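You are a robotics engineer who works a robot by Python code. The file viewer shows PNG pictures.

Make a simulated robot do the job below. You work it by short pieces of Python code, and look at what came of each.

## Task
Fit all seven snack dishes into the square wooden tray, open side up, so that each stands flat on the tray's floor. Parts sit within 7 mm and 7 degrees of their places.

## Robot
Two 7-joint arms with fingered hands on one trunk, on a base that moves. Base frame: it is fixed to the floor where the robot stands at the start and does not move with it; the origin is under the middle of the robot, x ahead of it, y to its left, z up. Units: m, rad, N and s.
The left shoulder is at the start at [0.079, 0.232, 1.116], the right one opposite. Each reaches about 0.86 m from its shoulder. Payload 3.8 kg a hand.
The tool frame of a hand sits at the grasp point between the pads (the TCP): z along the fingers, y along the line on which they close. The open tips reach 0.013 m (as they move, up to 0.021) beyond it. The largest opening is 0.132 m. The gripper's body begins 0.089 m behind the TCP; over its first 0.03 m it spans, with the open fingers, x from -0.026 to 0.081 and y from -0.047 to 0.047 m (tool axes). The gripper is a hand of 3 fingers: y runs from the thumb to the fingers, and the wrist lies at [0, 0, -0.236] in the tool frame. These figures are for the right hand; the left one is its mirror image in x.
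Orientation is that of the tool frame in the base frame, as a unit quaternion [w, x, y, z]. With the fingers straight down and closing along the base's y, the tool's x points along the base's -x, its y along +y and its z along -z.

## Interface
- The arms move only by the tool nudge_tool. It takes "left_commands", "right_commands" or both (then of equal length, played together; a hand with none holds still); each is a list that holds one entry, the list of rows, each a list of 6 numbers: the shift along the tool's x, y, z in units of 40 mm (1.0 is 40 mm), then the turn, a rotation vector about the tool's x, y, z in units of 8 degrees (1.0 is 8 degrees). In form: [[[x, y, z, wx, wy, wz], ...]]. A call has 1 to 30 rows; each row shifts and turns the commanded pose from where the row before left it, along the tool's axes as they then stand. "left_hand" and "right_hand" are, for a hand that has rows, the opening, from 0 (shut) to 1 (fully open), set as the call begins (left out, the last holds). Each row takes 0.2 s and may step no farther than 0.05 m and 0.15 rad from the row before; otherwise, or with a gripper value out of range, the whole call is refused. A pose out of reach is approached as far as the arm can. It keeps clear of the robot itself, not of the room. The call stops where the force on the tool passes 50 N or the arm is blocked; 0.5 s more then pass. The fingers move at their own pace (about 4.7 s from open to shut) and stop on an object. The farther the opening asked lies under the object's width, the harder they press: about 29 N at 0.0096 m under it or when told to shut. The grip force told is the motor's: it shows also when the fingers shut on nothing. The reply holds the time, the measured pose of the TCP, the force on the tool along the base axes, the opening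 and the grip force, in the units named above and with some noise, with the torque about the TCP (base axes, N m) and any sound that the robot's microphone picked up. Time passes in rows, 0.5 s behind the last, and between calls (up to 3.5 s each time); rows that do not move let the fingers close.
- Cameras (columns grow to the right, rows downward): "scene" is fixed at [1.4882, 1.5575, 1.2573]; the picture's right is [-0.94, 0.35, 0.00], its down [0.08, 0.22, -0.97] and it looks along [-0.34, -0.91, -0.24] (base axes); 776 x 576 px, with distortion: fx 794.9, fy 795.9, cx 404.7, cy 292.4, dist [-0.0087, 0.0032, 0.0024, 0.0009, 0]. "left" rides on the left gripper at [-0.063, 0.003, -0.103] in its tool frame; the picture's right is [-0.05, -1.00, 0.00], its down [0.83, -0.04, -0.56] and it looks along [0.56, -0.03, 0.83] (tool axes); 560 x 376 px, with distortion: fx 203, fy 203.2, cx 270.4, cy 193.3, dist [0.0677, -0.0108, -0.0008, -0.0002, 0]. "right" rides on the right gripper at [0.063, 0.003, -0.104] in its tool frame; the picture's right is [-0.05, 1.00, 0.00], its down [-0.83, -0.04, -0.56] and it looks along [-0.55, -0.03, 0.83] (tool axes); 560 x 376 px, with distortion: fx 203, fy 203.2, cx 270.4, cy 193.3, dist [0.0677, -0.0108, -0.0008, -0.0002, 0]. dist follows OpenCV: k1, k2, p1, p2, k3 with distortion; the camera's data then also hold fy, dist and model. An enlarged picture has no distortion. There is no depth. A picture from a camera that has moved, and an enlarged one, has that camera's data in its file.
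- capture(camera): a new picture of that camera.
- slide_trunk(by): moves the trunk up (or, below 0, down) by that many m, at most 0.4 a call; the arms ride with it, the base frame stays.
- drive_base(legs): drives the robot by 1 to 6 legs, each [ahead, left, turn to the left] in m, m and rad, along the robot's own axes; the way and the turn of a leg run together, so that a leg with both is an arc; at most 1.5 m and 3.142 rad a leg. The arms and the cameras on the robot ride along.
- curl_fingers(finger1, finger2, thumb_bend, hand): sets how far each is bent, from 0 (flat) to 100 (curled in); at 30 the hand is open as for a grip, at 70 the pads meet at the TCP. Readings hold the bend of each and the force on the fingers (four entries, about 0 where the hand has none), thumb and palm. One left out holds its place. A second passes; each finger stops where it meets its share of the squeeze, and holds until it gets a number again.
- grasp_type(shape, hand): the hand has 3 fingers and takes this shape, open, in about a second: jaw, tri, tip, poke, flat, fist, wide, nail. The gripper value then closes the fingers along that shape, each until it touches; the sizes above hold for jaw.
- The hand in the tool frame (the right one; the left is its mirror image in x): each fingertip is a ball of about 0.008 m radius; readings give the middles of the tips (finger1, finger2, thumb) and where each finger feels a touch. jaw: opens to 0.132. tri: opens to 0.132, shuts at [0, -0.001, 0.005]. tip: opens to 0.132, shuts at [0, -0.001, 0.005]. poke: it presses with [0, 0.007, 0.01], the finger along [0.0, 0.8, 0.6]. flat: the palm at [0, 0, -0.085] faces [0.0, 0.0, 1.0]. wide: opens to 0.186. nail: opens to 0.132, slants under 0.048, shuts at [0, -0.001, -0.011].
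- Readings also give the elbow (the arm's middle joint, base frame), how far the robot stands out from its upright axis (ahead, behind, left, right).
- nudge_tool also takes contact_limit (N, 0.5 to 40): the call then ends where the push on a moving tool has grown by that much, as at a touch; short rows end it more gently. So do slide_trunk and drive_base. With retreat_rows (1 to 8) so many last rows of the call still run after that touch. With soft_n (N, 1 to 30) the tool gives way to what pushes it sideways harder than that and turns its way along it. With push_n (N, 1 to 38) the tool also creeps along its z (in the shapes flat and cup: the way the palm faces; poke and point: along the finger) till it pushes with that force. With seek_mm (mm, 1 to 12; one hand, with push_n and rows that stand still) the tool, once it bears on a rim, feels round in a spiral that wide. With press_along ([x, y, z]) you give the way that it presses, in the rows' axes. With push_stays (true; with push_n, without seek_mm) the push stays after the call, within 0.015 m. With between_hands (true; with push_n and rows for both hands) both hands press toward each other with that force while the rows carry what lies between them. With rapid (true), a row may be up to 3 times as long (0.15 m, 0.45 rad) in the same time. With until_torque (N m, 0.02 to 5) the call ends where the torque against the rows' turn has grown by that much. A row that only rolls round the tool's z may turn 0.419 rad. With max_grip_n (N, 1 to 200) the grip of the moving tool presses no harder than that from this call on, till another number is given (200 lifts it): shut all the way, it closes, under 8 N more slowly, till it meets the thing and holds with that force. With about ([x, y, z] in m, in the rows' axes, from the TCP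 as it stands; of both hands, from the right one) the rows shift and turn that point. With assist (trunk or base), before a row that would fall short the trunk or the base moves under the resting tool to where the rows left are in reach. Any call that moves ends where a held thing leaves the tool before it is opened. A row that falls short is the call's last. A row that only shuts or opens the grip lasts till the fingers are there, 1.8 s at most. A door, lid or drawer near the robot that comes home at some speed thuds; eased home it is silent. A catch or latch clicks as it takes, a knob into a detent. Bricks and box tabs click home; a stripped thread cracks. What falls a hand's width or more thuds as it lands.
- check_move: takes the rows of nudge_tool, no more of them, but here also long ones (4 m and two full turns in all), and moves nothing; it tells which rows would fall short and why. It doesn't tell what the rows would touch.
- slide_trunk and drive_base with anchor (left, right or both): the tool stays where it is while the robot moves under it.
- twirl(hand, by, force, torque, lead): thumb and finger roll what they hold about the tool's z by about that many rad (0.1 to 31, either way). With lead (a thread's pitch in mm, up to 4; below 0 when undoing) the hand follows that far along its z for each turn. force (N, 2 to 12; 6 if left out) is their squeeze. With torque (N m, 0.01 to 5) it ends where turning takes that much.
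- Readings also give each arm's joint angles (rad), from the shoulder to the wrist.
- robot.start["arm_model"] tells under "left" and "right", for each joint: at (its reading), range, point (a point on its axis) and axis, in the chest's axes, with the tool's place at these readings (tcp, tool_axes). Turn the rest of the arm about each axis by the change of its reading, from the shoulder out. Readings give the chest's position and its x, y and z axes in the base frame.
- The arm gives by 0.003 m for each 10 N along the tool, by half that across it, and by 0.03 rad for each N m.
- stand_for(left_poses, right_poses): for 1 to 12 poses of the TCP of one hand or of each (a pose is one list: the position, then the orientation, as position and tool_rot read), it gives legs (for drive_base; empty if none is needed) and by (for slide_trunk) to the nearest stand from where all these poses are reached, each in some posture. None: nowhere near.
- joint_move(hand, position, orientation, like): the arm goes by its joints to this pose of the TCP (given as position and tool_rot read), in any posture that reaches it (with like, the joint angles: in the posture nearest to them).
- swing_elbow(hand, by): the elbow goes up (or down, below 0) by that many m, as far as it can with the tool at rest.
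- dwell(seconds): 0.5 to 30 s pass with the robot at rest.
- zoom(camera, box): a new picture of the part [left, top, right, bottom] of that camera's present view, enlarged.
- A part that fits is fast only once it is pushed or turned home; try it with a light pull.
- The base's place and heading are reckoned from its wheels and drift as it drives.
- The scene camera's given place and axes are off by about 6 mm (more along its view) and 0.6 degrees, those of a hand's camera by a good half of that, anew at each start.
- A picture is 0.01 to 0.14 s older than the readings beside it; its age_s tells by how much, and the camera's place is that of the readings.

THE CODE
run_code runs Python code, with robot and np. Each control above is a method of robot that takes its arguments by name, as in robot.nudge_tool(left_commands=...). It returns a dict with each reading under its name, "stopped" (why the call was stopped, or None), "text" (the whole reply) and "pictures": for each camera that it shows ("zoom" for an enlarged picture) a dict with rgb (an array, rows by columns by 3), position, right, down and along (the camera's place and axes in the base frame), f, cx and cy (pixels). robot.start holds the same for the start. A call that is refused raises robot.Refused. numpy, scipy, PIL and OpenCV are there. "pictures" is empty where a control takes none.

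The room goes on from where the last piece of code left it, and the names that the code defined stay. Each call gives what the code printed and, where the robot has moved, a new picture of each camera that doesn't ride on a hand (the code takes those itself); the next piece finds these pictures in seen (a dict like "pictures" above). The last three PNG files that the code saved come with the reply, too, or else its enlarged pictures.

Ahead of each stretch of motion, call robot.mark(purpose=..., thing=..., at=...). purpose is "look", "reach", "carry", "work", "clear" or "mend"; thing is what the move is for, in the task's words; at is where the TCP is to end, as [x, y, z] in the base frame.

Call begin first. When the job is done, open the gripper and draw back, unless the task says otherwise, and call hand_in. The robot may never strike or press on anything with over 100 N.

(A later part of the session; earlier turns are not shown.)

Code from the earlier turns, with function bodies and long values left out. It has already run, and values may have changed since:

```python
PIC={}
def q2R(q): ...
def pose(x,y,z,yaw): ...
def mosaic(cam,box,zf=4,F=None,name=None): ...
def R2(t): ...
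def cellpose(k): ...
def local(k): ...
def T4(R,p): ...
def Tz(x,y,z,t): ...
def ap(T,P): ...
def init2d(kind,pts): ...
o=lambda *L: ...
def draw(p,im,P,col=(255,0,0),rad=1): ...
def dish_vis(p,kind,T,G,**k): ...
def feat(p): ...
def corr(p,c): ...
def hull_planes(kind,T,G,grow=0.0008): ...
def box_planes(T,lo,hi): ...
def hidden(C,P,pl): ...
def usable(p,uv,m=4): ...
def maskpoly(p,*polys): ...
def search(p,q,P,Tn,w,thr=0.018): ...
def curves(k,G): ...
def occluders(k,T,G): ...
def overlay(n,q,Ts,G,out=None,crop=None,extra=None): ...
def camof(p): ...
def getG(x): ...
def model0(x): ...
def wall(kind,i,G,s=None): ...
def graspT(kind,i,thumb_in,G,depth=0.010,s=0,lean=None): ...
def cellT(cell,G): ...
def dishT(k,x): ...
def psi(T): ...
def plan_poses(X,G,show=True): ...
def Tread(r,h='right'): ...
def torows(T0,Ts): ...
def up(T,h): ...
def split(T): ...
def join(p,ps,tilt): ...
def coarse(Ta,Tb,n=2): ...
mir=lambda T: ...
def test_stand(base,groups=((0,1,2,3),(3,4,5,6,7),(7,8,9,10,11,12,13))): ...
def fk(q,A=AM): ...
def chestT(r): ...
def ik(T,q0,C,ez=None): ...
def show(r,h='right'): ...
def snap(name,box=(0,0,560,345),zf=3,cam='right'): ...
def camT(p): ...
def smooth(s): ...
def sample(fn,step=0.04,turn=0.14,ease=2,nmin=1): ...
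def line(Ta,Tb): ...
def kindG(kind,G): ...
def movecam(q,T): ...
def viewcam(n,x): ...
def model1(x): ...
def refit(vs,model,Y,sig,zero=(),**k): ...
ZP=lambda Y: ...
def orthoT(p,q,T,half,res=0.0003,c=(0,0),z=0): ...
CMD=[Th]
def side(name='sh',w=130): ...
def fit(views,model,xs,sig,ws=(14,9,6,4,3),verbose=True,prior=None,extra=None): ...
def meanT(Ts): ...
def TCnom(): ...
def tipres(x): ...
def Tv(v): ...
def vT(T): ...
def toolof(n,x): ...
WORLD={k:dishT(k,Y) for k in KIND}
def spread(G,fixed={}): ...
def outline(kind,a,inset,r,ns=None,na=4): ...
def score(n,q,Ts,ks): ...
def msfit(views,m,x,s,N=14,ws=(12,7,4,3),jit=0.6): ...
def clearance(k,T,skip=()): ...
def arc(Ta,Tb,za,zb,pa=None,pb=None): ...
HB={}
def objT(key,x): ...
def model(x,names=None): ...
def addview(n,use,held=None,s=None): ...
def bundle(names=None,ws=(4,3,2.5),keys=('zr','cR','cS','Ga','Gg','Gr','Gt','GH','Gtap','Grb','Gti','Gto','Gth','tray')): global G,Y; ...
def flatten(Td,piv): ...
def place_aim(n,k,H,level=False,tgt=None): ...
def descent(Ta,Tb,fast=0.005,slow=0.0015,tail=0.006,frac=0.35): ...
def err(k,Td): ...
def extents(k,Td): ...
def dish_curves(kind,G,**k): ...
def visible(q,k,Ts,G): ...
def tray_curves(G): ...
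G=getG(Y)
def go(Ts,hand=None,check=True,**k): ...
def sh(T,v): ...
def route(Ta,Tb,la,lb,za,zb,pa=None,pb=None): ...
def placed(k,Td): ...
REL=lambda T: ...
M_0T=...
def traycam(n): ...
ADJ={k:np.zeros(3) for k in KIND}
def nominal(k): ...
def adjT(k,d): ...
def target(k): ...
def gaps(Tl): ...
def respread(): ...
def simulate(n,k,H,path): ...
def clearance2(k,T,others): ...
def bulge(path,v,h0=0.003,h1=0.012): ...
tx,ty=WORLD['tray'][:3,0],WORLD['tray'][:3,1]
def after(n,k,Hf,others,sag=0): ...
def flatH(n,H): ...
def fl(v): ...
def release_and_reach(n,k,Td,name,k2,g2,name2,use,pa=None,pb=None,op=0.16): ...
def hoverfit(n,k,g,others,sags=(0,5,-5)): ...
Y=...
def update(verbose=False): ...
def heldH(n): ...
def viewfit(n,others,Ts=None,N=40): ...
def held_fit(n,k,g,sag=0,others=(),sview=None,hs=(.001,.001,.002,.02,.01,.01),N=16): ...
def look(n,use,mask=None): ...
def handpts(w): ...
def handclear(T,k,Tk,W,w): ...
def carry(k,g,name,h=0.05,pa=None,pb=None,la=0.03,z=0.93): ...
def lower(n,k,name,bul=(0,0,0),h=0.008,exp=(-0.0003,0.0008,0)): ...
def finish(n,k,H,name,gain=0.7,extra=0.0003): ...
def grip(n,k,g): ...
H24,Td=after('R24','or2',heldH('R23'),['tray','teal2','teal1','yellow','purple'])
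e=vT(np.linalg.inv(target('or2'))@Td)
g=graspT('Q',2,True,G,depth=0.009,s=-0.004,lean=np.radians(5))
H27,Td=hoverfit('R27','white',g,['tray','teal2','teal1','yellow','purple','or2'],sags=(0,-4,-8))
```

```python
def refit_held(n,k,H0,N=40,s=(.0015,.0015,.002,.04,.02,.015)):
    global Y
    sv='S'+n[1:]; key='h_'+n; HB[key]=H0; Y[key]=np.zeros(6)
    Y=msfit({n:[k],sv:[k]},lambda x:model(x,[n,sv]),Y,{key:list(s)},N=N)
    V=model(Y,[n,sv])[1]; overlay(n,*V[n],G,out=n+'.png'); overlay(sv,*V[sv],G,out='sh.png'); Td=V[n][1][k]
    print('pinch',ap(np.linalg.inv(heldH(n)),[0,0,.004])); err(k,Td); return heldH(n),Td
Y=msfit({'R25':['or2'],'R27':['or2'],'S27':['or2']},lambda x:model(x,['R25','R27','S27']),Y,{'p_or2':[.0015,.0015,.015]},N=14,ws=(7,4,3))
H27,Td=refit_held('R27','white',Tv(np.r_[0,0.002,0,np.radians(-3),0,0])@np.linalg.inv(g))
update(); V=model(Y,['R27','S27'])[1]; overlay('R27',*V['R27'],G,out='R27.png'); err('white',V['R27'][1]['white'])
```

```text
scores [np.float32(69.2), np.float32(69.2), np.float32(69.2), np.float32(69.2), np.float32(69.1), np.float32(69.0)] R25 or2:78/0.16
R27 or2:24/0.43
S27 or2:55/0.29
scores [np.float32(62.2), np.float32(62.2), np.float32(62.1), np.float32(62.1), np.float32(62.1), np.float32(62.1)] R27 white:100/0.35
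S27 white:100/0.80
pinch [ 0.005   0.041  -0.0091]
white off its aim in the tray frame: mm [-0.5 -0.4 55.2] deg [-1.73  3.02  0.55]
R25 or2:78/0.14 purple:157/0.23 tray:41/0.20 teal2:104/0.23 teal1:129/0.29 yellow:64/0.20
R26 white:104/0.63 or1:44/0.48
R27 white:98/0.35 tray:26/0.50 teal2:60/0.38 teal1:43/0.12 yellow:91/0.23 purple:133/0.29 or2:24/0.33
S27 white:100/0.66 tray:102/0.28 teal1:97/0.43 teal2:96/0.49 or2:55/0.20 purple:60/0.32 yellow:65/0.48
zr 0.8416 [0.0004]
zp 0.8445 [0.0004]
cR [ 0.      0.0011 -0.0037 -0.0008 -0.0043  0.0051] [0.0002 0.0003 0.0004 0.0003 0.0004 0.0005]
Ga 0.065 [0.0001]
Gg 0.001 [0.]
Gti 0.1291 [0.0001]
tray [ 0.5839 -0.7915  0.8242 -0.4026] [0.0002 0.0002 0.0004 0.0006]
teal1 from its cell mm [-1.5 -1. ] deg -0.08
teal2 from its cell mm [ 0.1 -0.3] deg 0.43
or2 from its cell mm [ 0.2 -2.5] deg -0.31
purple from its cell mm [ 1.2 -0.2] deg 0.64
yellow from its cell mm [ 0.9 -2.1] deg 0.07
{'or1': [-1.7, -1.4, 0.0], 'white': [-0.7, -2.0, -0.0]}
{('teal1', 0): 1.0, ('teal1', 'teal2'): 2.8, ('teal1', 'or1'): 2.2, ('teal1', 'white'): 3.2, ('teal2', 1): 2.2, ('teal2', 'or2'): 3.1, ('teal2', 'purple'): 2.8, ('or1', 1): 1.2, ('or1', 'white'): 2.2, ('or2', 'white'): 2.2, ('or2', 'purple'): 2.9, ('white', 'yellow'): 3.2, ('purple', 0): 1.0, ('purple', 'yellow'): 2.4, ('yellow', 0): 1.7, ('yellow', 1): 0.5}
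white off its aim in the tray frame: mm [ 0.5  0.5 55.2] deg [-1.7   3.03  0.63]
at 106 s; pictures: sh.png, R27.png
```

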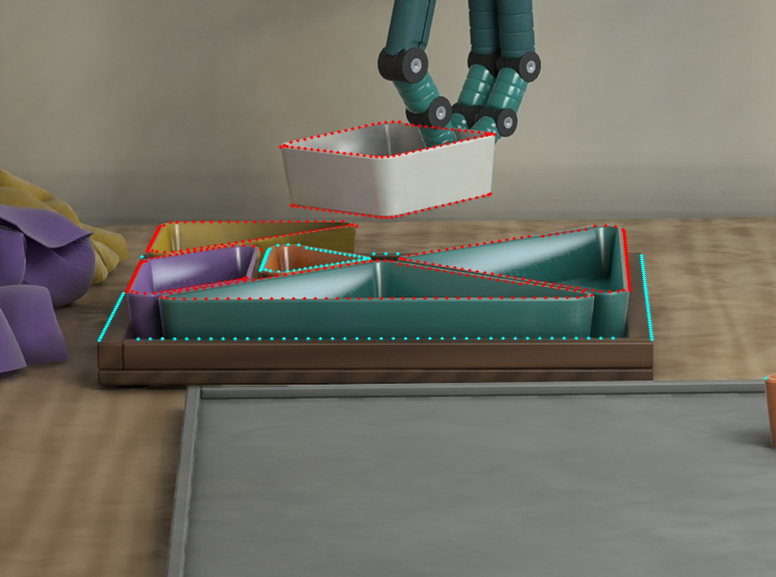

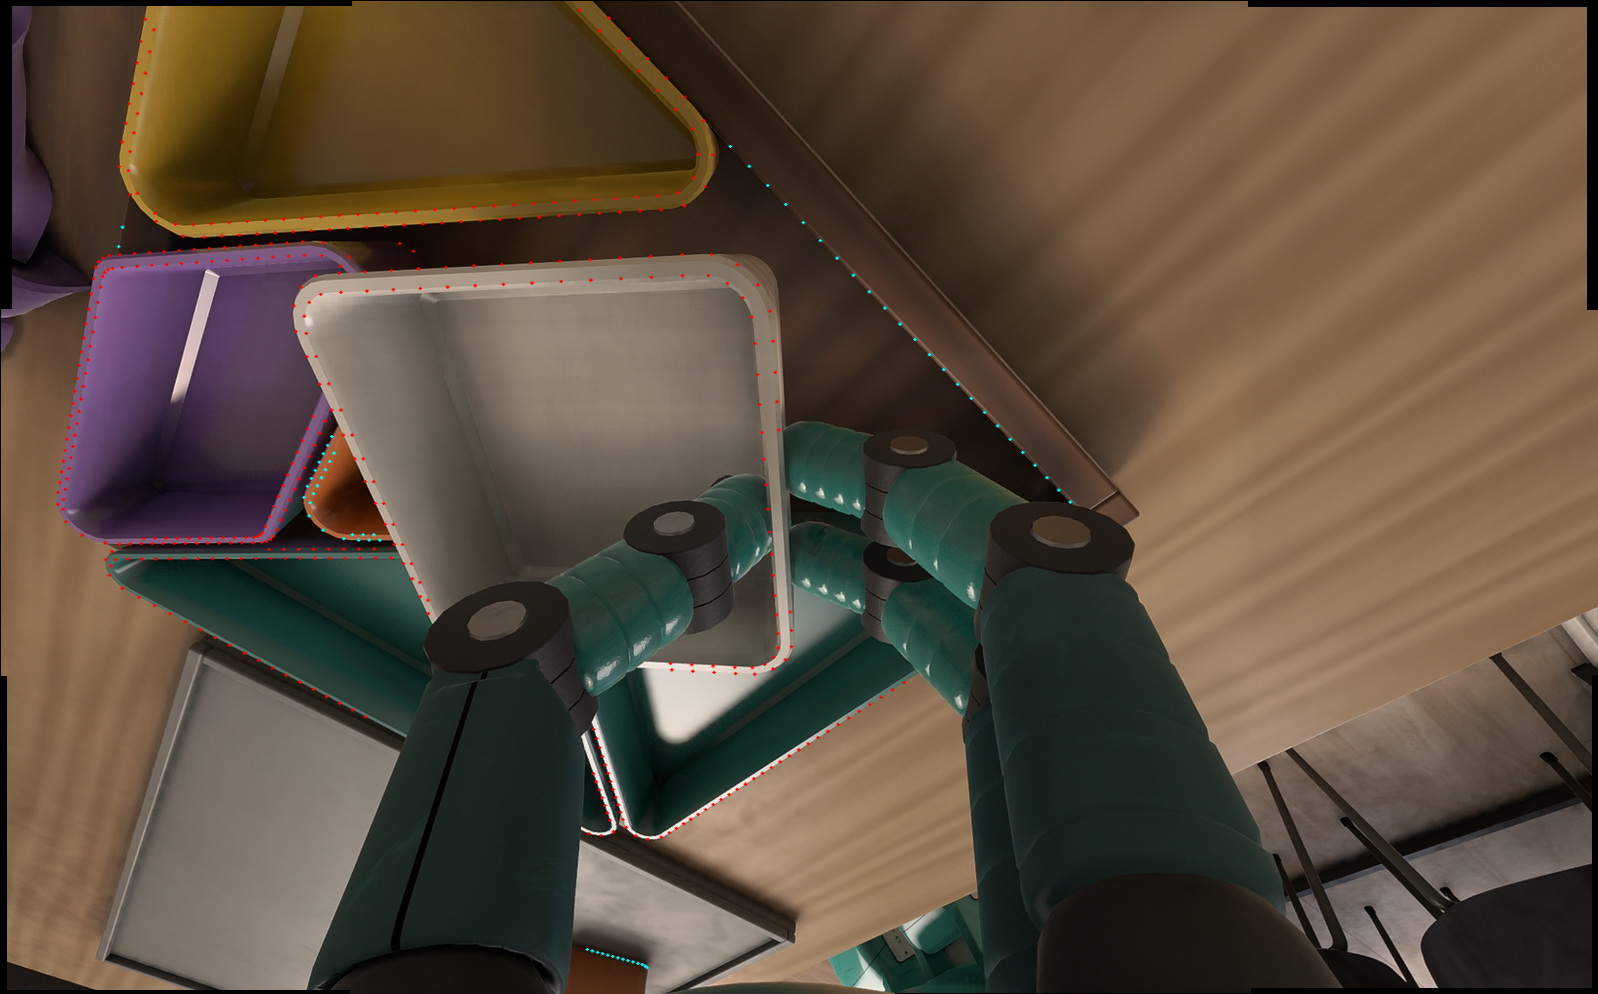

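```python
ADJ['white']=ADJ['white']+[0.0009,0.0009,0]
def lower(n,k,name,bul=(0,0,0),h=0.008):
    H=heldH(n); Tp=place_aim(n,k,H,level=True)
    path=descent(CMD[0],sh(up(Tp,h),np.asarray(bul,float)),slow=0.003,tail=0.003); simulate(n,k,H,path)
    print(handclear(target(k)@np.linalg.inv(H),k,target(k),WORLD,0.017))
    robot.mark(purpose='carry',thing=name,at=fl(Tp[:3,3]))
    return go(path,contact_limit=4)
r=lower('R27','white','white square snack dish',bul=-(tx+ty)*0.0005)
H28,Td=after('R28','white',heldH('R27'),['tray','teal2','teal1','yellow','purple','or2'])
```

```text
move mm [  0.7   0.7 -57.7] turn deg [3.34 1.   0.56]
height, rail, dishes [(45, 37.3, 15.0), (40, 34.1, 12.6), (36, 30.5, 10.0), (31, 26.1, 5.9), (26, 21.5, 5.6), (22, 16.8, 5.5), (17, 12.1, 4.9), (12, 7.9, 4.4), (8, 7.9, 3.8), (3, 7.5, 3.2), (0, 7.1, 2.9)]
('tray', 7.8, 'thumb to own walls', 8.6)
t 108.4 stopped: None | p [ 0.5172 -0.8644  0.8451] psi 201.59 tilt [8.29 1.17] | F [0.0, 0.0, -2.5] M [-0.01, 0.03, -0.02] | w 0.0 grip 28.8 [14.0, 13.8, 0.0, 0.1, 27.7, 0.1] | q [1.473, 2.077, -1.695, 1.389, -0.922, 0.998, -0.925] chest [0.2084, -0.1768, 1.0991]
    {'right_touch': [[0.0109, 0.0036, 0.005], [-0.0125, 0.0031, 0.0051], [0.0005, -0.0014, 0.0038]], "right joints allow a turn about the tool's z of": [4.014, -2.094]}
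    rows 11 off aim mm [ 0.9 -0.1 -0.3] deg [-0.05  0.21 -0.14]
scores [np.float32(33.4), np.float32(33.4), np.float32(32.1), np.float32(32.1), np.float32(32.1), np.float32(32.1)] R28 white:92/0.24
view scores [150.5, 150.5, 150.5, 150.4, 150.4] [-0.0004  0.0004  0.0005  0.0003 -0.0027 -0.0006]
pinch in dish frame [ 0.005   0.0407 -0.0085] dish tilt (about its x,y) deg [-0.1606  0.0922] tool vs aim mm [ 1.1  0.3 -0.3]
white off its aim in the tray frame: mm [-0.2 -1.   5.3] deg [ 0.05 -0.18  0.  ]
   rim min [ -58.8 -125.9   24.1] max [58.8 -8.3 24.5]
   bottom min [ -54.7 -121.8   -7.8] max [ 54.8 -12.3  -7.5]
at 108 s; pictures: scene, R28.png, sh.png
```

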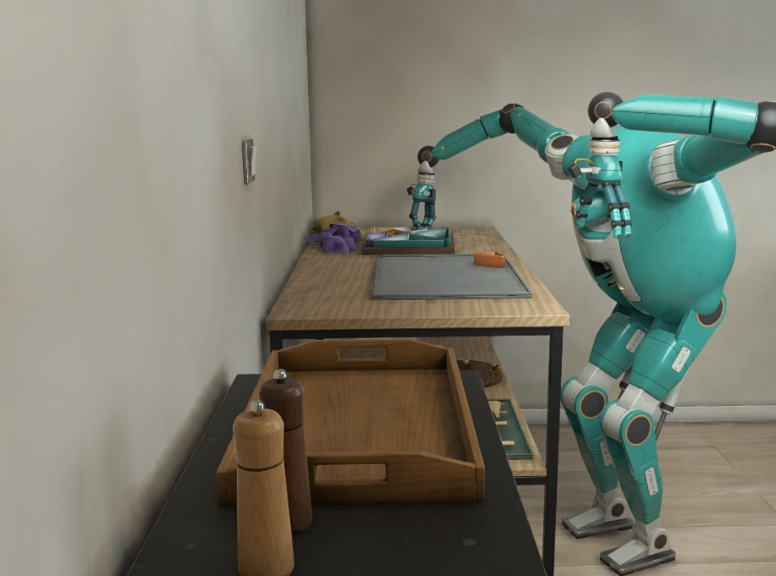

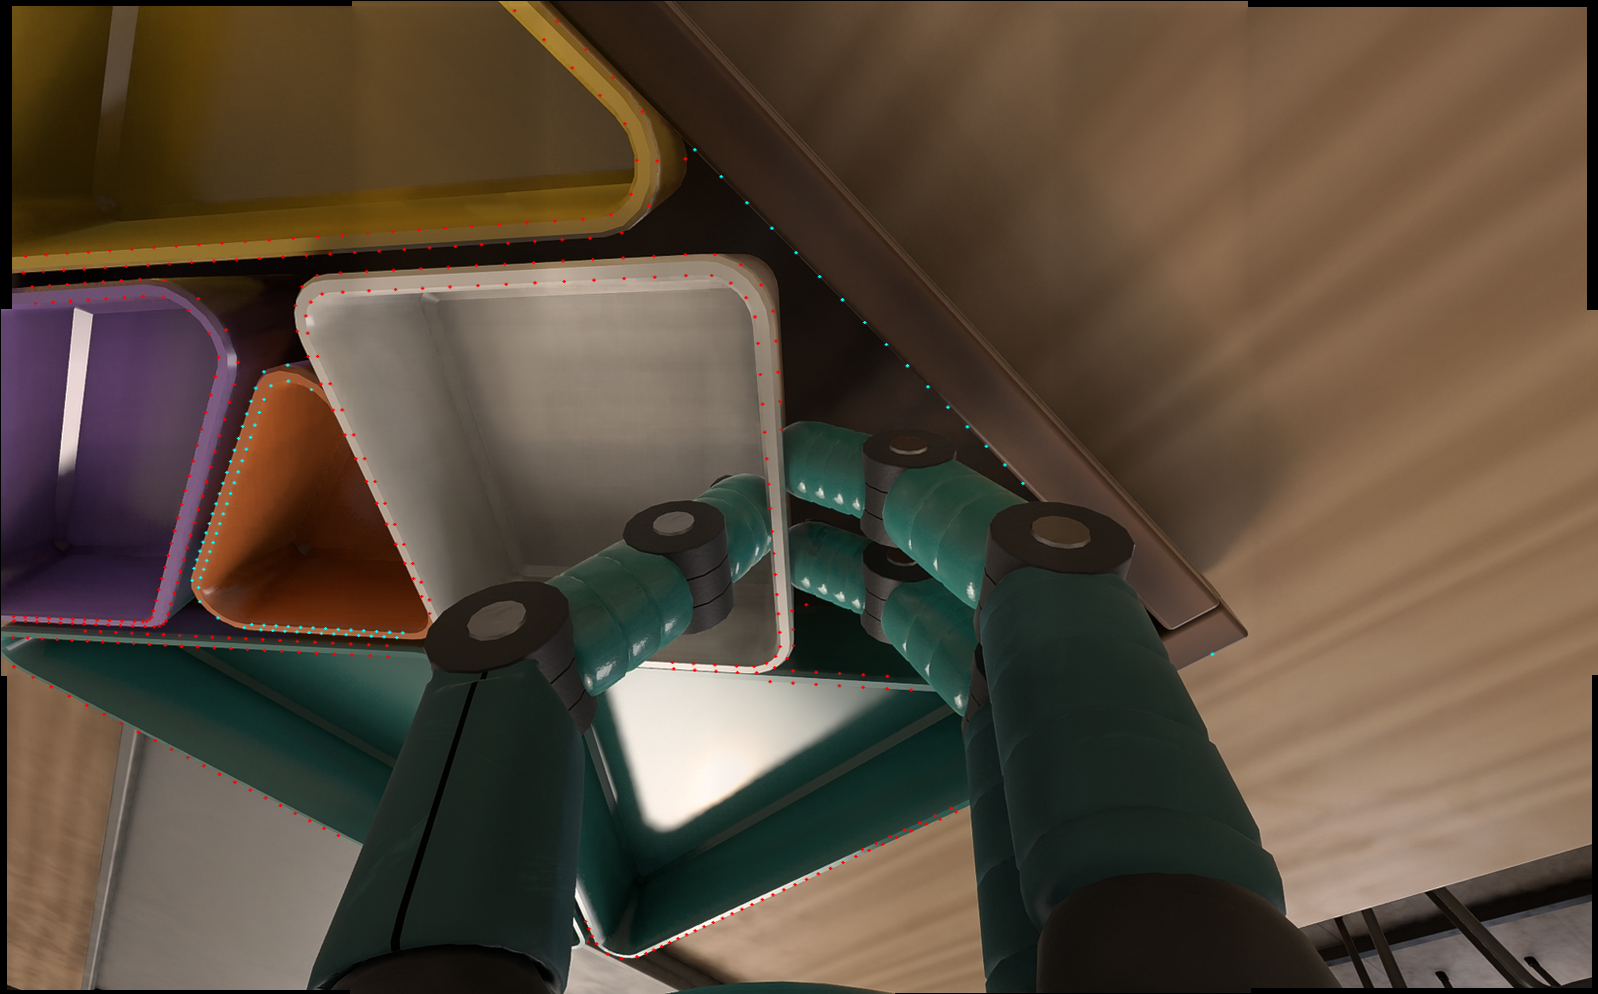

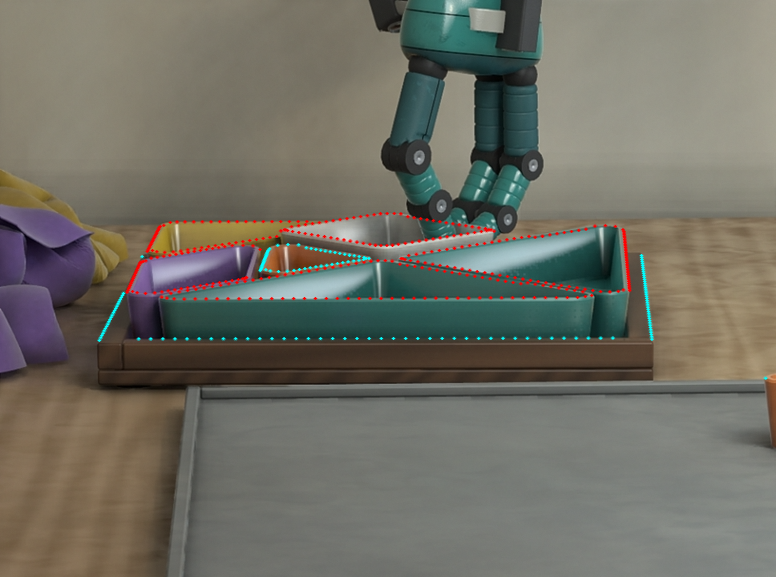

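```python
r=finish('R28','white',H28,'white square snack dish',gain=0.9)
H29,Td=after('R29','white',H28,['tray','teal2','teal1','yellow','purple','or2'])
g=graspT('S',0,True,G,depth=0.008,s=0.0,lean=np.radians(3.5))
Tg=WORLD['or1']@g
path=sample(route(up(CMD[0],0.0012),Tg,0.025,0.028,0.91,0.91,202,402),step=0.035,turn=0.146)
print(len(path),psi(Tg),robot.check_move(right_commands=[torows(CMD[0],path)])['text'].split('\n')[0])
f=route(Tg,target('or1')@g,0.03,0.03,0.92,0.92,402,247)
print(robot.check_move(right_commands=[torows(CMD[0],path[1::2]+[f(s) for s in np.linspace(0,1,11)])])['text'].split('\n')[0])
```

```text
move mm [ 0.6  0.8 -5.2] turn deg [-0.16 -0.09  0.01]
t 109.5 stopped: None | p [ 0.5172 -0.8624  0.8408] psi 201.59 tilt [8.29 1.17] | F [-0.6, 0.6, -1.2] M [-0.01, 0.05, -0.01] | w 0.0 grip 28.7 [14.0, 13.8, 0.2, 0.1, 27.6, 0.0] | q [1.468, 2.07, -1.7, 1.393, -0.92, 0.986, -0.923] chest [0.2083, -0.1767, 1.0991]
    {'right_touch': [[0.0107, 0.0024, 0.0054], [-0.0124, 0.0037, 0.0044], [-0.0004, -0.0012, 0.0032]], "right joints allow a turn about the tool's z of": [3.84, -2.094]}
    rows 3 off aim mm [0.4 1.1 0.9] deg [ 0.11  0.3  -0.16]
scores [np.float32(32.4), np.float32(31.6), np.float32(31.6), np.float32(30.1), np.float32(30.1), np.float32(30.1)] R29 white:92/0.37
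view scores [145.4, 144.9, 144.6, 144.2, 143.9] [ 0.0004  0.0001 -0.0001 -0.0012 -0.0006  0.0001]
pinch in dish frame [ 0.0052  0.041  -0.0108] dish tilt (about its x,y) deg [-0.4383 -0.5608] tool vs aim mm [1.7 1.  0.7]
white off its aim in the tray frame: mm [0.6 0.8 3.2] deg [0.71 0.09 0.02]
   rim min [ -58.  -124.1   21.5] max [59.6 -6.5 23. ]
   bottom min [ -54.  -119.7  -10.4] max [ 55.5 -10.2  -9. ]
28 42.336109468322014 every row is in reach
every row is in reach
at 110 s; pictures: scene, R29.png, sh.png
```

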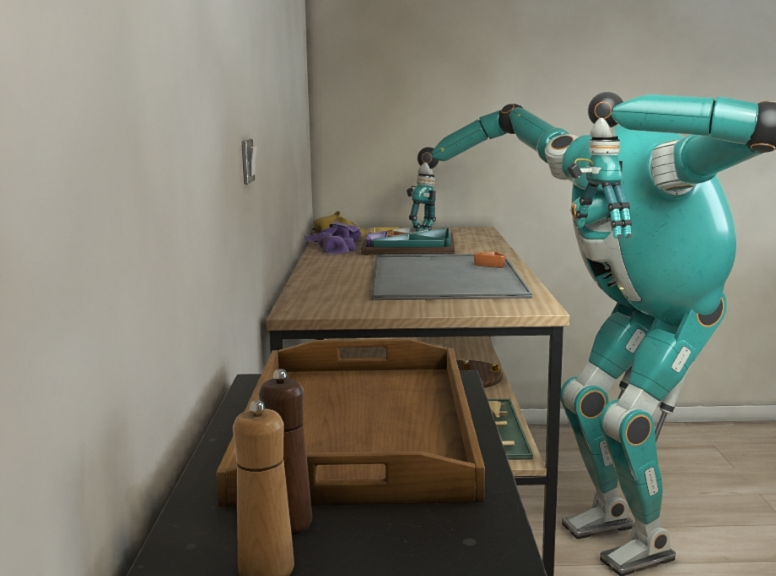

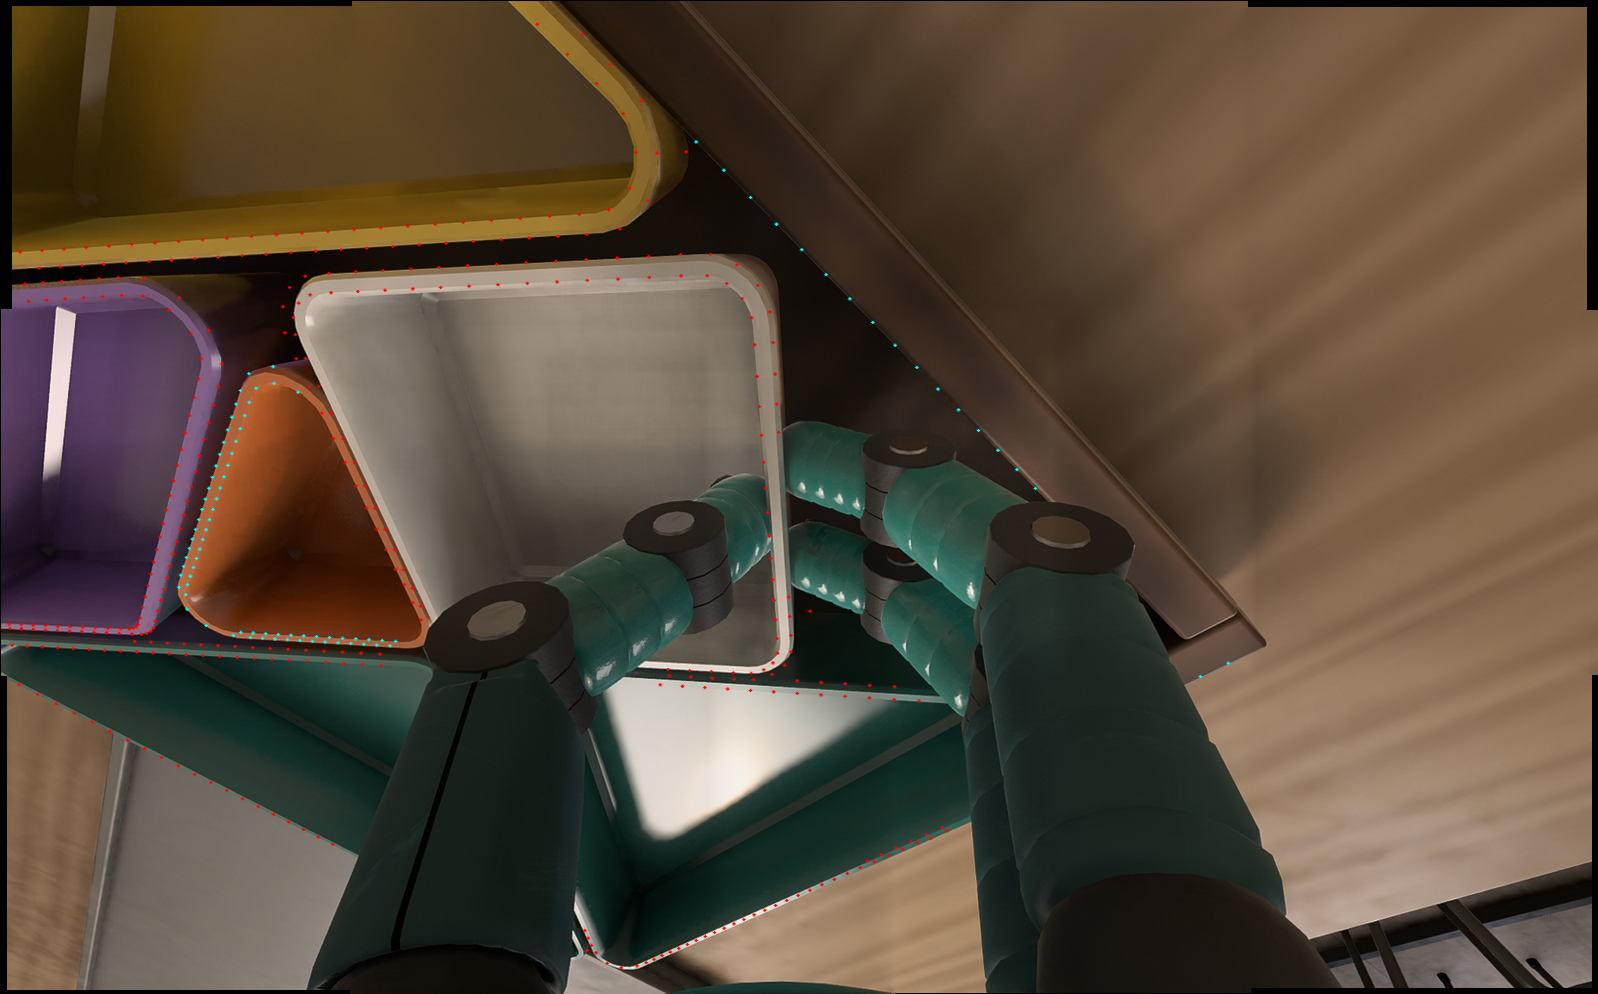

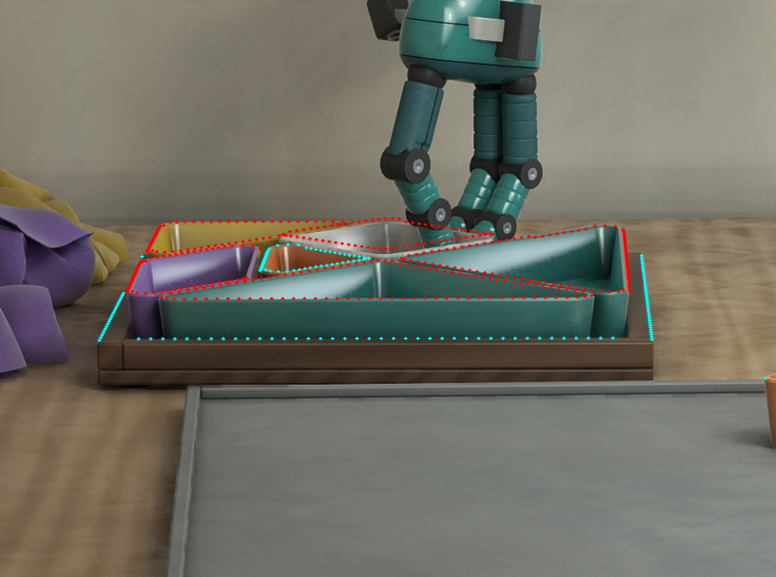

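```python
Td=toolof('R29',Y)@H28; err('white',Td); assert abs(Td[2,3]-float(Y['zp']))<0.0015
placed('white',Td); addview('R29',['white','or2','purple','tray','teal2','teal1','yellow'])
robot.mark(purpose='clear',thing='white square snack dish',at=fl(up(CMD[0],0.03)[:3,3]))
r=go(REL(CMD[0]),hand=0.125); assert r['right_width']>0.012
robot.mark(purpose='reach',thing='last small orange snack dish',at=fl(Tg[:3,3]))
r=go(path,hand=0.16)
look('R30',['or1']); side()
```

```text
white off its aim in the tray frame: mm [0.3 0.8 0.8] deg [0.19 0.03 0.04]
t 111.1 stopped: None | p [ 0.5171 -0.8627  0.8407] psi 201.75 tilt [8.38 1.11] | F [0.7, -0.1, 0.1] M [0.01, 0.03, 0.0] | w 0.0147 grip 0.1 [0.0, 0.1, 0.0, 0.0, 0.0, 0.0] | q [1.468, 2.07, -1.702, 1.391, -0.916, 0.983, -0.925] chest [0.2082, -0.1766, 1.0991]
    {"right joints allow a turn about the tool's z of": [3.84, -2.094]}
    rows 3 off aim mm [ 0.3  0.8 -0.4] deg [ 0.2   0.23 -0.31]
t 117.1 stopped: None | p [ 0.5108 -0.3772  0.837 ] psi 42.42 tilt [3.59 0.17] | F [0.3, -0.4, -0.6] M [-0.03, -0.01, -0.04] | w 0.0184 grip 0.1 [0.1, 0.0, 0.0, 0.0, 0.0, 0.0] | q [1.754, 1.351, -1.398, 2.421, -1.588, 1.41, -2.414] chest [0.2082, -0.1766, 1.0992]
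    {"right joints allow a turn about the tool's z of": [5.411, -0.524]}
    rows 28 off aim mm [-0.2  0.6 -1.2] deg [ 0.09  0.17 -0.08]
view scores [42.5, 42.5, 42.5, 42.5, 42.5] [ 0.0007 -0.0002 -0.0002  0.0001 -0.0002  0.0004]
tool vs aim [ 0.002   0.0005  0.002  -0.0001  0.0012 -0.0043]
at 117 s; pictures: scene, R30.png, sh.png
```

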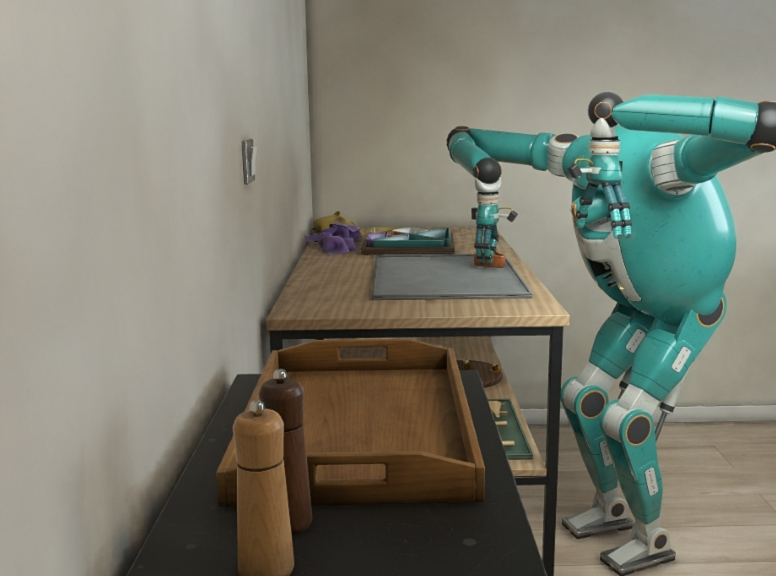

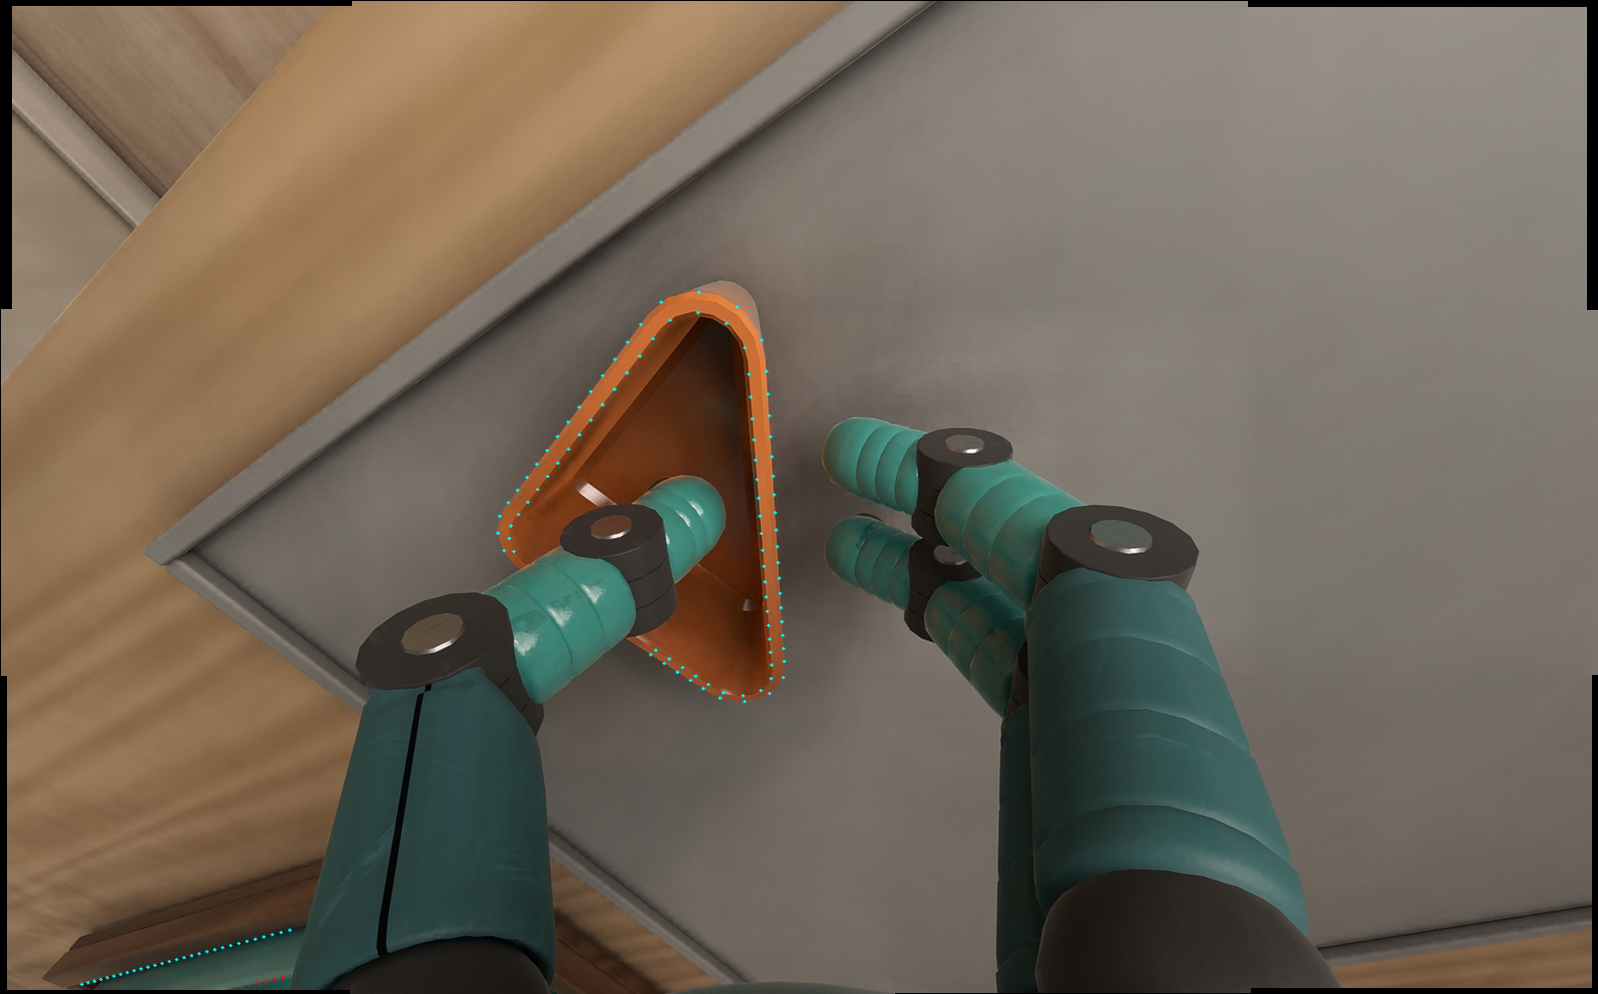

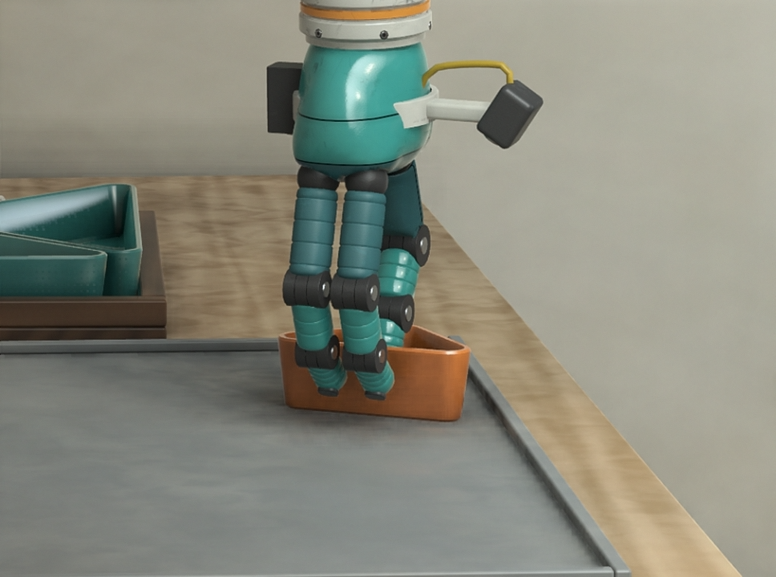

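```python
respread()
r=grip('R30','or1',graspT('S',0,True,G,depth=0.006,s=0.0,lean=np.radians(3.5)))
r=carry('or1',g,'last small orange snack dish',h=0.048,z=0.92,pa=402,pb=247)
H31,Td=hoverfit('R31','or1',g,['tray','teal2','teal1','yellow','white','or2'],sags=(0,))
H31,Td=refit_held('R31','or1',H31,N=30)
```

```text
{'or1': [-0.2, -0.8, -0.0]}
{('teal1', 0): 1.0, ('teal1', 'teal2'): 2.8, ('teal1', 'or1'): 2.8, ('teal1', 'white'): 2.8, ('teal2', 1): 2.2, ('teal2', 'or2'): 3.1, ('teal2', 'purple'): 2.8, ('or1', 1): 1.8, ('or1', 'white'): 2.8, ('or2', 'white'): 0.2, ('or2', 'purple'): 2.9, ('white', 'yellow'): 3.6, ('purple', 0): 1.0, ('purple', 'yellow'): 2.4, ('yellow', 0): 1.7, ('yellow', 1): 0.5}
t 118.6 stopped: None | p [ 0.5118 -0.3772  0.8395] psi 42.46 tilt [3.39 0.01] | F [0.1, -0.9, -0.3] M [0.0, -0.02, 0.0] | w 0.0004 grip 29.5 [14.0, 14.2, 0.1, 0.0, 28.1, 0.1] | q [1.758, 1.354, -1.395, 2.423, -1.583, 1.412, -2.414] chest [0.2082, -0.1766, 1.0992]
    {'left_mean force': [-0.21, 0.02, -0.26], 'right_mean force': [0.0, -0.28, -0.05], 'right_touch': [[0.0125, 0.0022, 0.0037], [-0.0104, 0.002, 0.0048], [0.0003, -0.002, 0.0035]], "right joints allow a turn about the tool's z of": [5.411, -0.524]}
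    rows 5 off aim mm [ 0.9  0.7 -0.8] deg [-0.11  0.   -0.37]
[ 0.4737 -0.8839  0.8411] 246.89822312577434 25 [('floor', 9.8), ('floor', 26.6), ('floor', 43.8), ('floor', 51.2), ('floor', 55.6), ('floor', 58.7), ('floor', 61.0), ('tray', 48.0), ('tray', 49.0), ('teal1', 44.0), ('teal1', 32.3), ('teal1', 30.3), ('teal1', 30.6), ('teal1', 30.7), ('teal1', 30.6), ('teal1', 30.3), ('teal1', 29.8), ('teal1', 29.1), ('teal1', 28.2), ('teal1', 27.1), ('teal1', 25.6), ('white', 23.5), ('white', 21.2), ('white', 18.7), ('teal1', 14.0)]
t 124.0 stopped: None | p [ 0.4729 -0.8851  0.8892] psi 246.91 tilt [3.28 0.03] | F [-0.3, -0.5, -1.2] M [-0.03, 0.02, 0.01] | w 0.0004 grip 29.2 [13.8, 14.2, 0.0, 0.1, 28.1, 0.1] | q [1.595, 2.129, -1.702, 1.299, -1.007, 1.267, -1.752] chest [0.2078, -0.1779, 1.0965]
    {'right_touch': [[0.012, 0.0031, 0.0042], [-0.0113, 0.0018, 0.0038], [0.0002, -0.0024, 0.0036]], "right joints allow a turn about the tool's z of": [4.712, -1.222]}
    rows 25 off aim mm [-0.8 -1.2  0.1] deg [-0.22  0.03 -0.01]
scores [np.float32(29.4), np.float32(28.7), np.float32(28.6), np.float32(28.5), np.float32(28.5), np.float32(28.4)] R31 or1:77/0.60
scores [np.float32(29.2), np.float32(28.5), np.float32(28.5), np.float32(28.4), np.float32(28.4), np.float32(28.4)] R31 or1:75/0.41
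view scores [114.4, 114.4, 114.4, 114.4, 114.4] [-0.0004  0.0003  0.0004 -0.0007 -0.0013  0.001 ]
pinch in dish frame [-0.0012 -0.0182 -0.0096] dish tilt (about its x,y) deg [0.6357 0.4019] tool vs aim mm [ 0.5  0.5 -0.4]
or1 off its aim in the tray frame: mm [ 1.8 -0.1 50.1] deg [ 0.64  0.4  -1.07]
scores [np.float32(77.0), np.float32(76.8), np.float32(76.5), np.float32(68.1), np.float32(67.7), np.float32(67.6)] R31 or1:84/0.25
S31 or1:87/0.58
pinch [ 0.002  -0.0173 -0.0078]
or1 off its aim in the tray frame: mm [-1.4 -0.8 48.2] deg [ 0.26  0.1  -1.22]
at 124 s; pictures: scene, R31.png, sh.png
```

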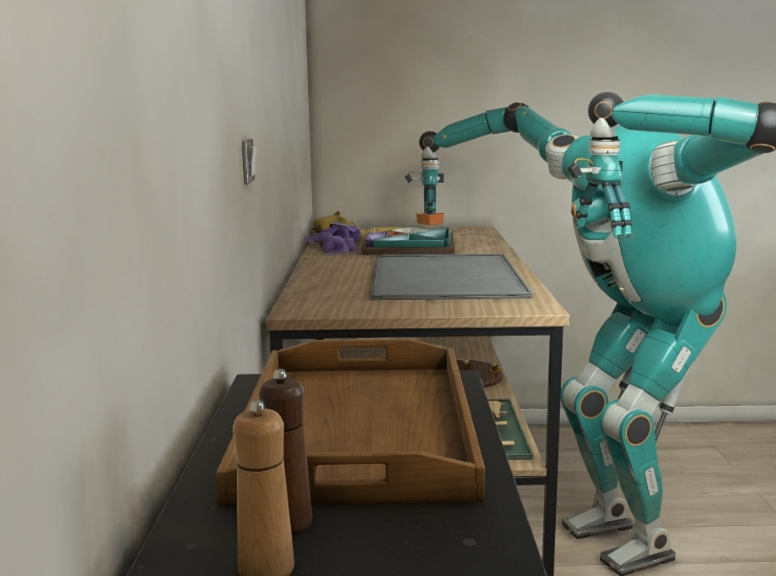

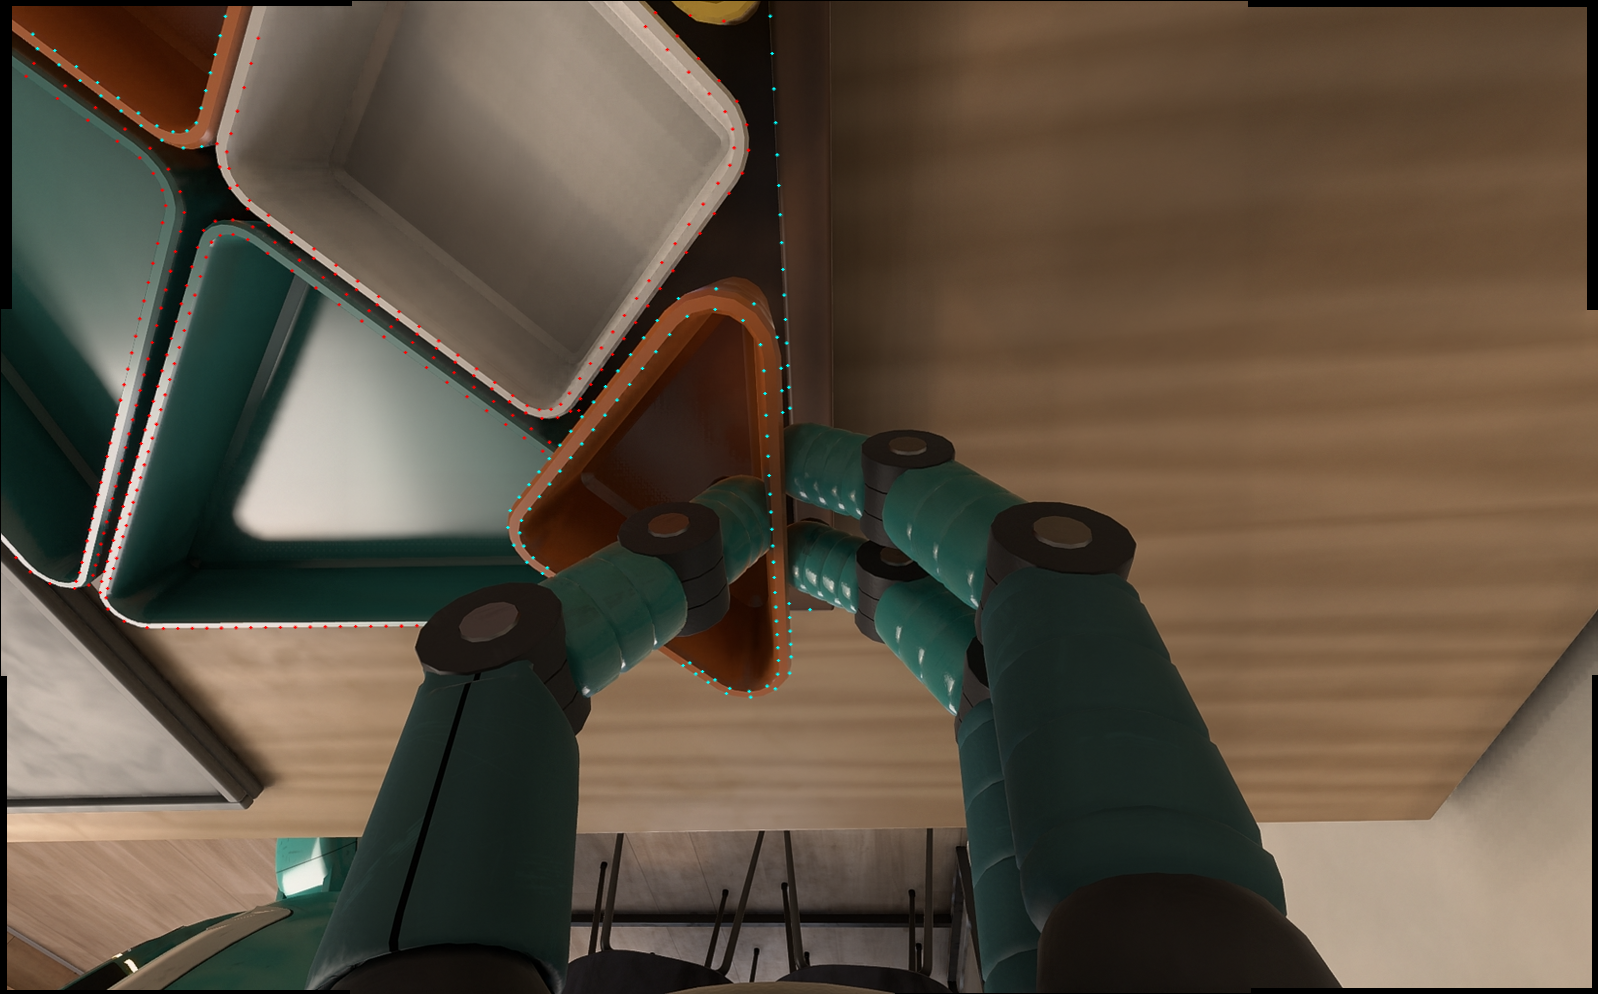

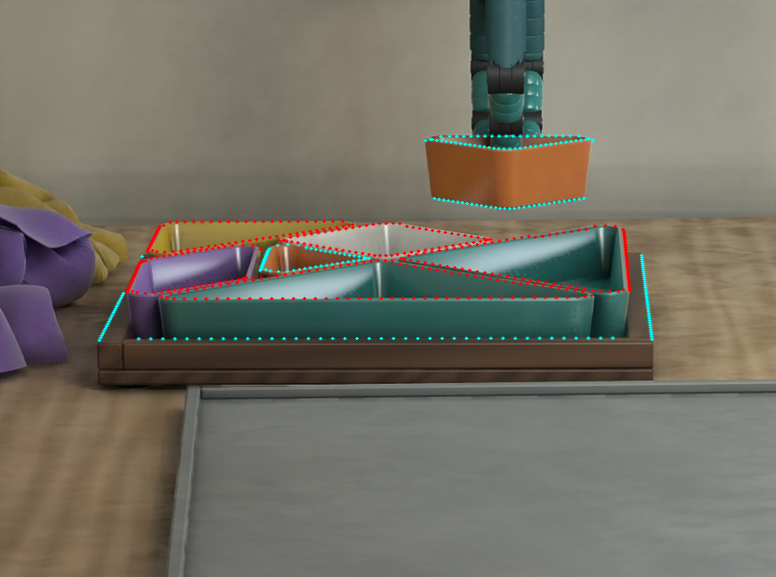

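```python
update()
r=lower('R31','or1','last small orange snack dish',bul=ty*0.001)
def after2(n,k,H,others):
    snap(n); maskpoly(PIC[n],*M_0T); s='S'+n[1:]; traycam(s); Y['v'+n]=np.zeros(6)
    viewfit(n,others,lambda x:{**WORLD,k:toolof(n,x)@H}); Td=toolof(n,Y)@H; Ts={**WORLD,k:Td}
    overlay(n,viewcam(n,Y),Ts,G,out=n+'.png'); overlay(s,viewcam(s,Y),Ts,G,out='sh.png'); err(k,Td); extents(k,Td); return Td
H31=heldH('R31'); Td=after2('R32','or1',H31,['tray','teal2','teal1','white','or2'])
```

```text
R29 white:74/0.40 or2:86/0.43 purple:84/0.30 tray:17/0.43 teal2:58/0.57 teal1:55/1.21 yellow:60/0.25
R30 or1:94/0.14
R31 or1:83/0.24 tray:16/1.13 teal2:72/0.43 teal1:102/0.34 yellow:2/1.32 white:87/0.23 or2:25/0.53
S31 or1:87/0.46 tray:100/0.24 teal1:96/0.41 teal2:96/0.48 or2:55/0.30 white:65/0.58 purple:59/0.30 yellow:66/0.36
zr 0.8416 [0.0004]
zp 0.8444 [0.0004]
cR [ 0.      0.0011 -0.0038 -0.0008 -0.0042  0.0049] [0.0002 0.0003 0.0004 0.0003 0.0004 0.0005]
Ga 0.065 [0.0001]
Gg 0.0009 [0.]
Gti 0.1291 [0.0001]
tray [ 0.584  -0.7916  0.8242 -0.4024] [0.0002 0.0002 0.0004 0.0006]
teal1 from its cell mm [-1.5 -1. ] deg -0.08
teal2 from its cell mm [ 0.1 -0.3] deg 0.43
or2 from its cell mm [ 0.2 -2.3] deg -0.36
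white from its cell mm [ 0.6 -0.2] deg -0.05
purple from its cell mm [ 1.3 -0.1] deg 0.65
yellow from its cell mm [ 0.9 -2.2] deg 0.08
{'or1': [-0.1, -0.8, 0.0]}
{('teal1', 0): 1.0, ('teal1', 'teal2'): 2.8, ('teal1', 'or1'): 2.8, ('teal1', 'white'): 2.8, ('teal2', 1): 2.2, ('teal2', 'or2'): 3.0, ('teal2', 'purple'): 2.8, ('or1', 1): 1.8, ('or1', 'white'): 2.8, ('or2', 'white'): -0.0, ('or2', 'purple'): 2.9, ('white', 'yellow'): 3.6, ('purple', 0): 0.9, ('purple', 'yellow'): 2.4, ('yellow', 0): 1.6, ('yellow', 1): 0.4}
move mm [  2.    0.  -48.1] turn deg [-0.22 -0.08 -1.24]
height, rail, dishes [(35, 30.4, 10.2), (31, 25.8, 5.6), (26, 21.2, 5.7), (22, 16.5, 5.6), (17, 11.9, 5.0), (12, 7.3, 4.4), (8, 4.7, 3.8), (3, 4.4, 3.3), (0, 4.0, 2.9)]
('tray', 3.2, 'thumb to own walls', 8.0)
t 126.3 stopped: None | p [ 0.4757 -0.8832  0.849 ] psi 248.08 tilt [3.17 0.09] | F [-1.3, 0.5, -0.6] M [0.0, 0.01, -0.01] | w 0.0004 grip 29.3 [13.8, 14.2, 0.0, 0.0, 28.0, 0.0] | q [1.555, 2.082, -1.777, 1.311, -0.958, 1.148, -1.787] chest [0.2077, -0.1778, 1.0965]
    {'right_touch': [[0.0118, 0.0021, 0.0038], [-0.0112, 0.0021, 0.0041], [-0.0012, -0.0021, 0.0043]], "right joints allow a turn about the tool's z of": [4.712, -1.222]}
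    rows 9 off aim mm [-0.5 -0.5 -0.1] deg [-0.11  0.09  0.06]
view scores [71.8, 71.8, 66.7, 66.7, 66.7] [ 0.0011 -0.0008  0.0002  0.0006 -0.0012 -0.0013]
or1 off its aim in the tray frame: mm [-0.3  2.   9.3] deg [ 0.33 -0.09  0.07]
   rim min [-112.3 -127.9   28.2] max [-18.5 -70.   28.6]
   bottom min [-108.  -123.6   -3.8] max [-22.7 -73.8  -3.4]
at 126 s; pictures: scene, R32.png, sh.png
```

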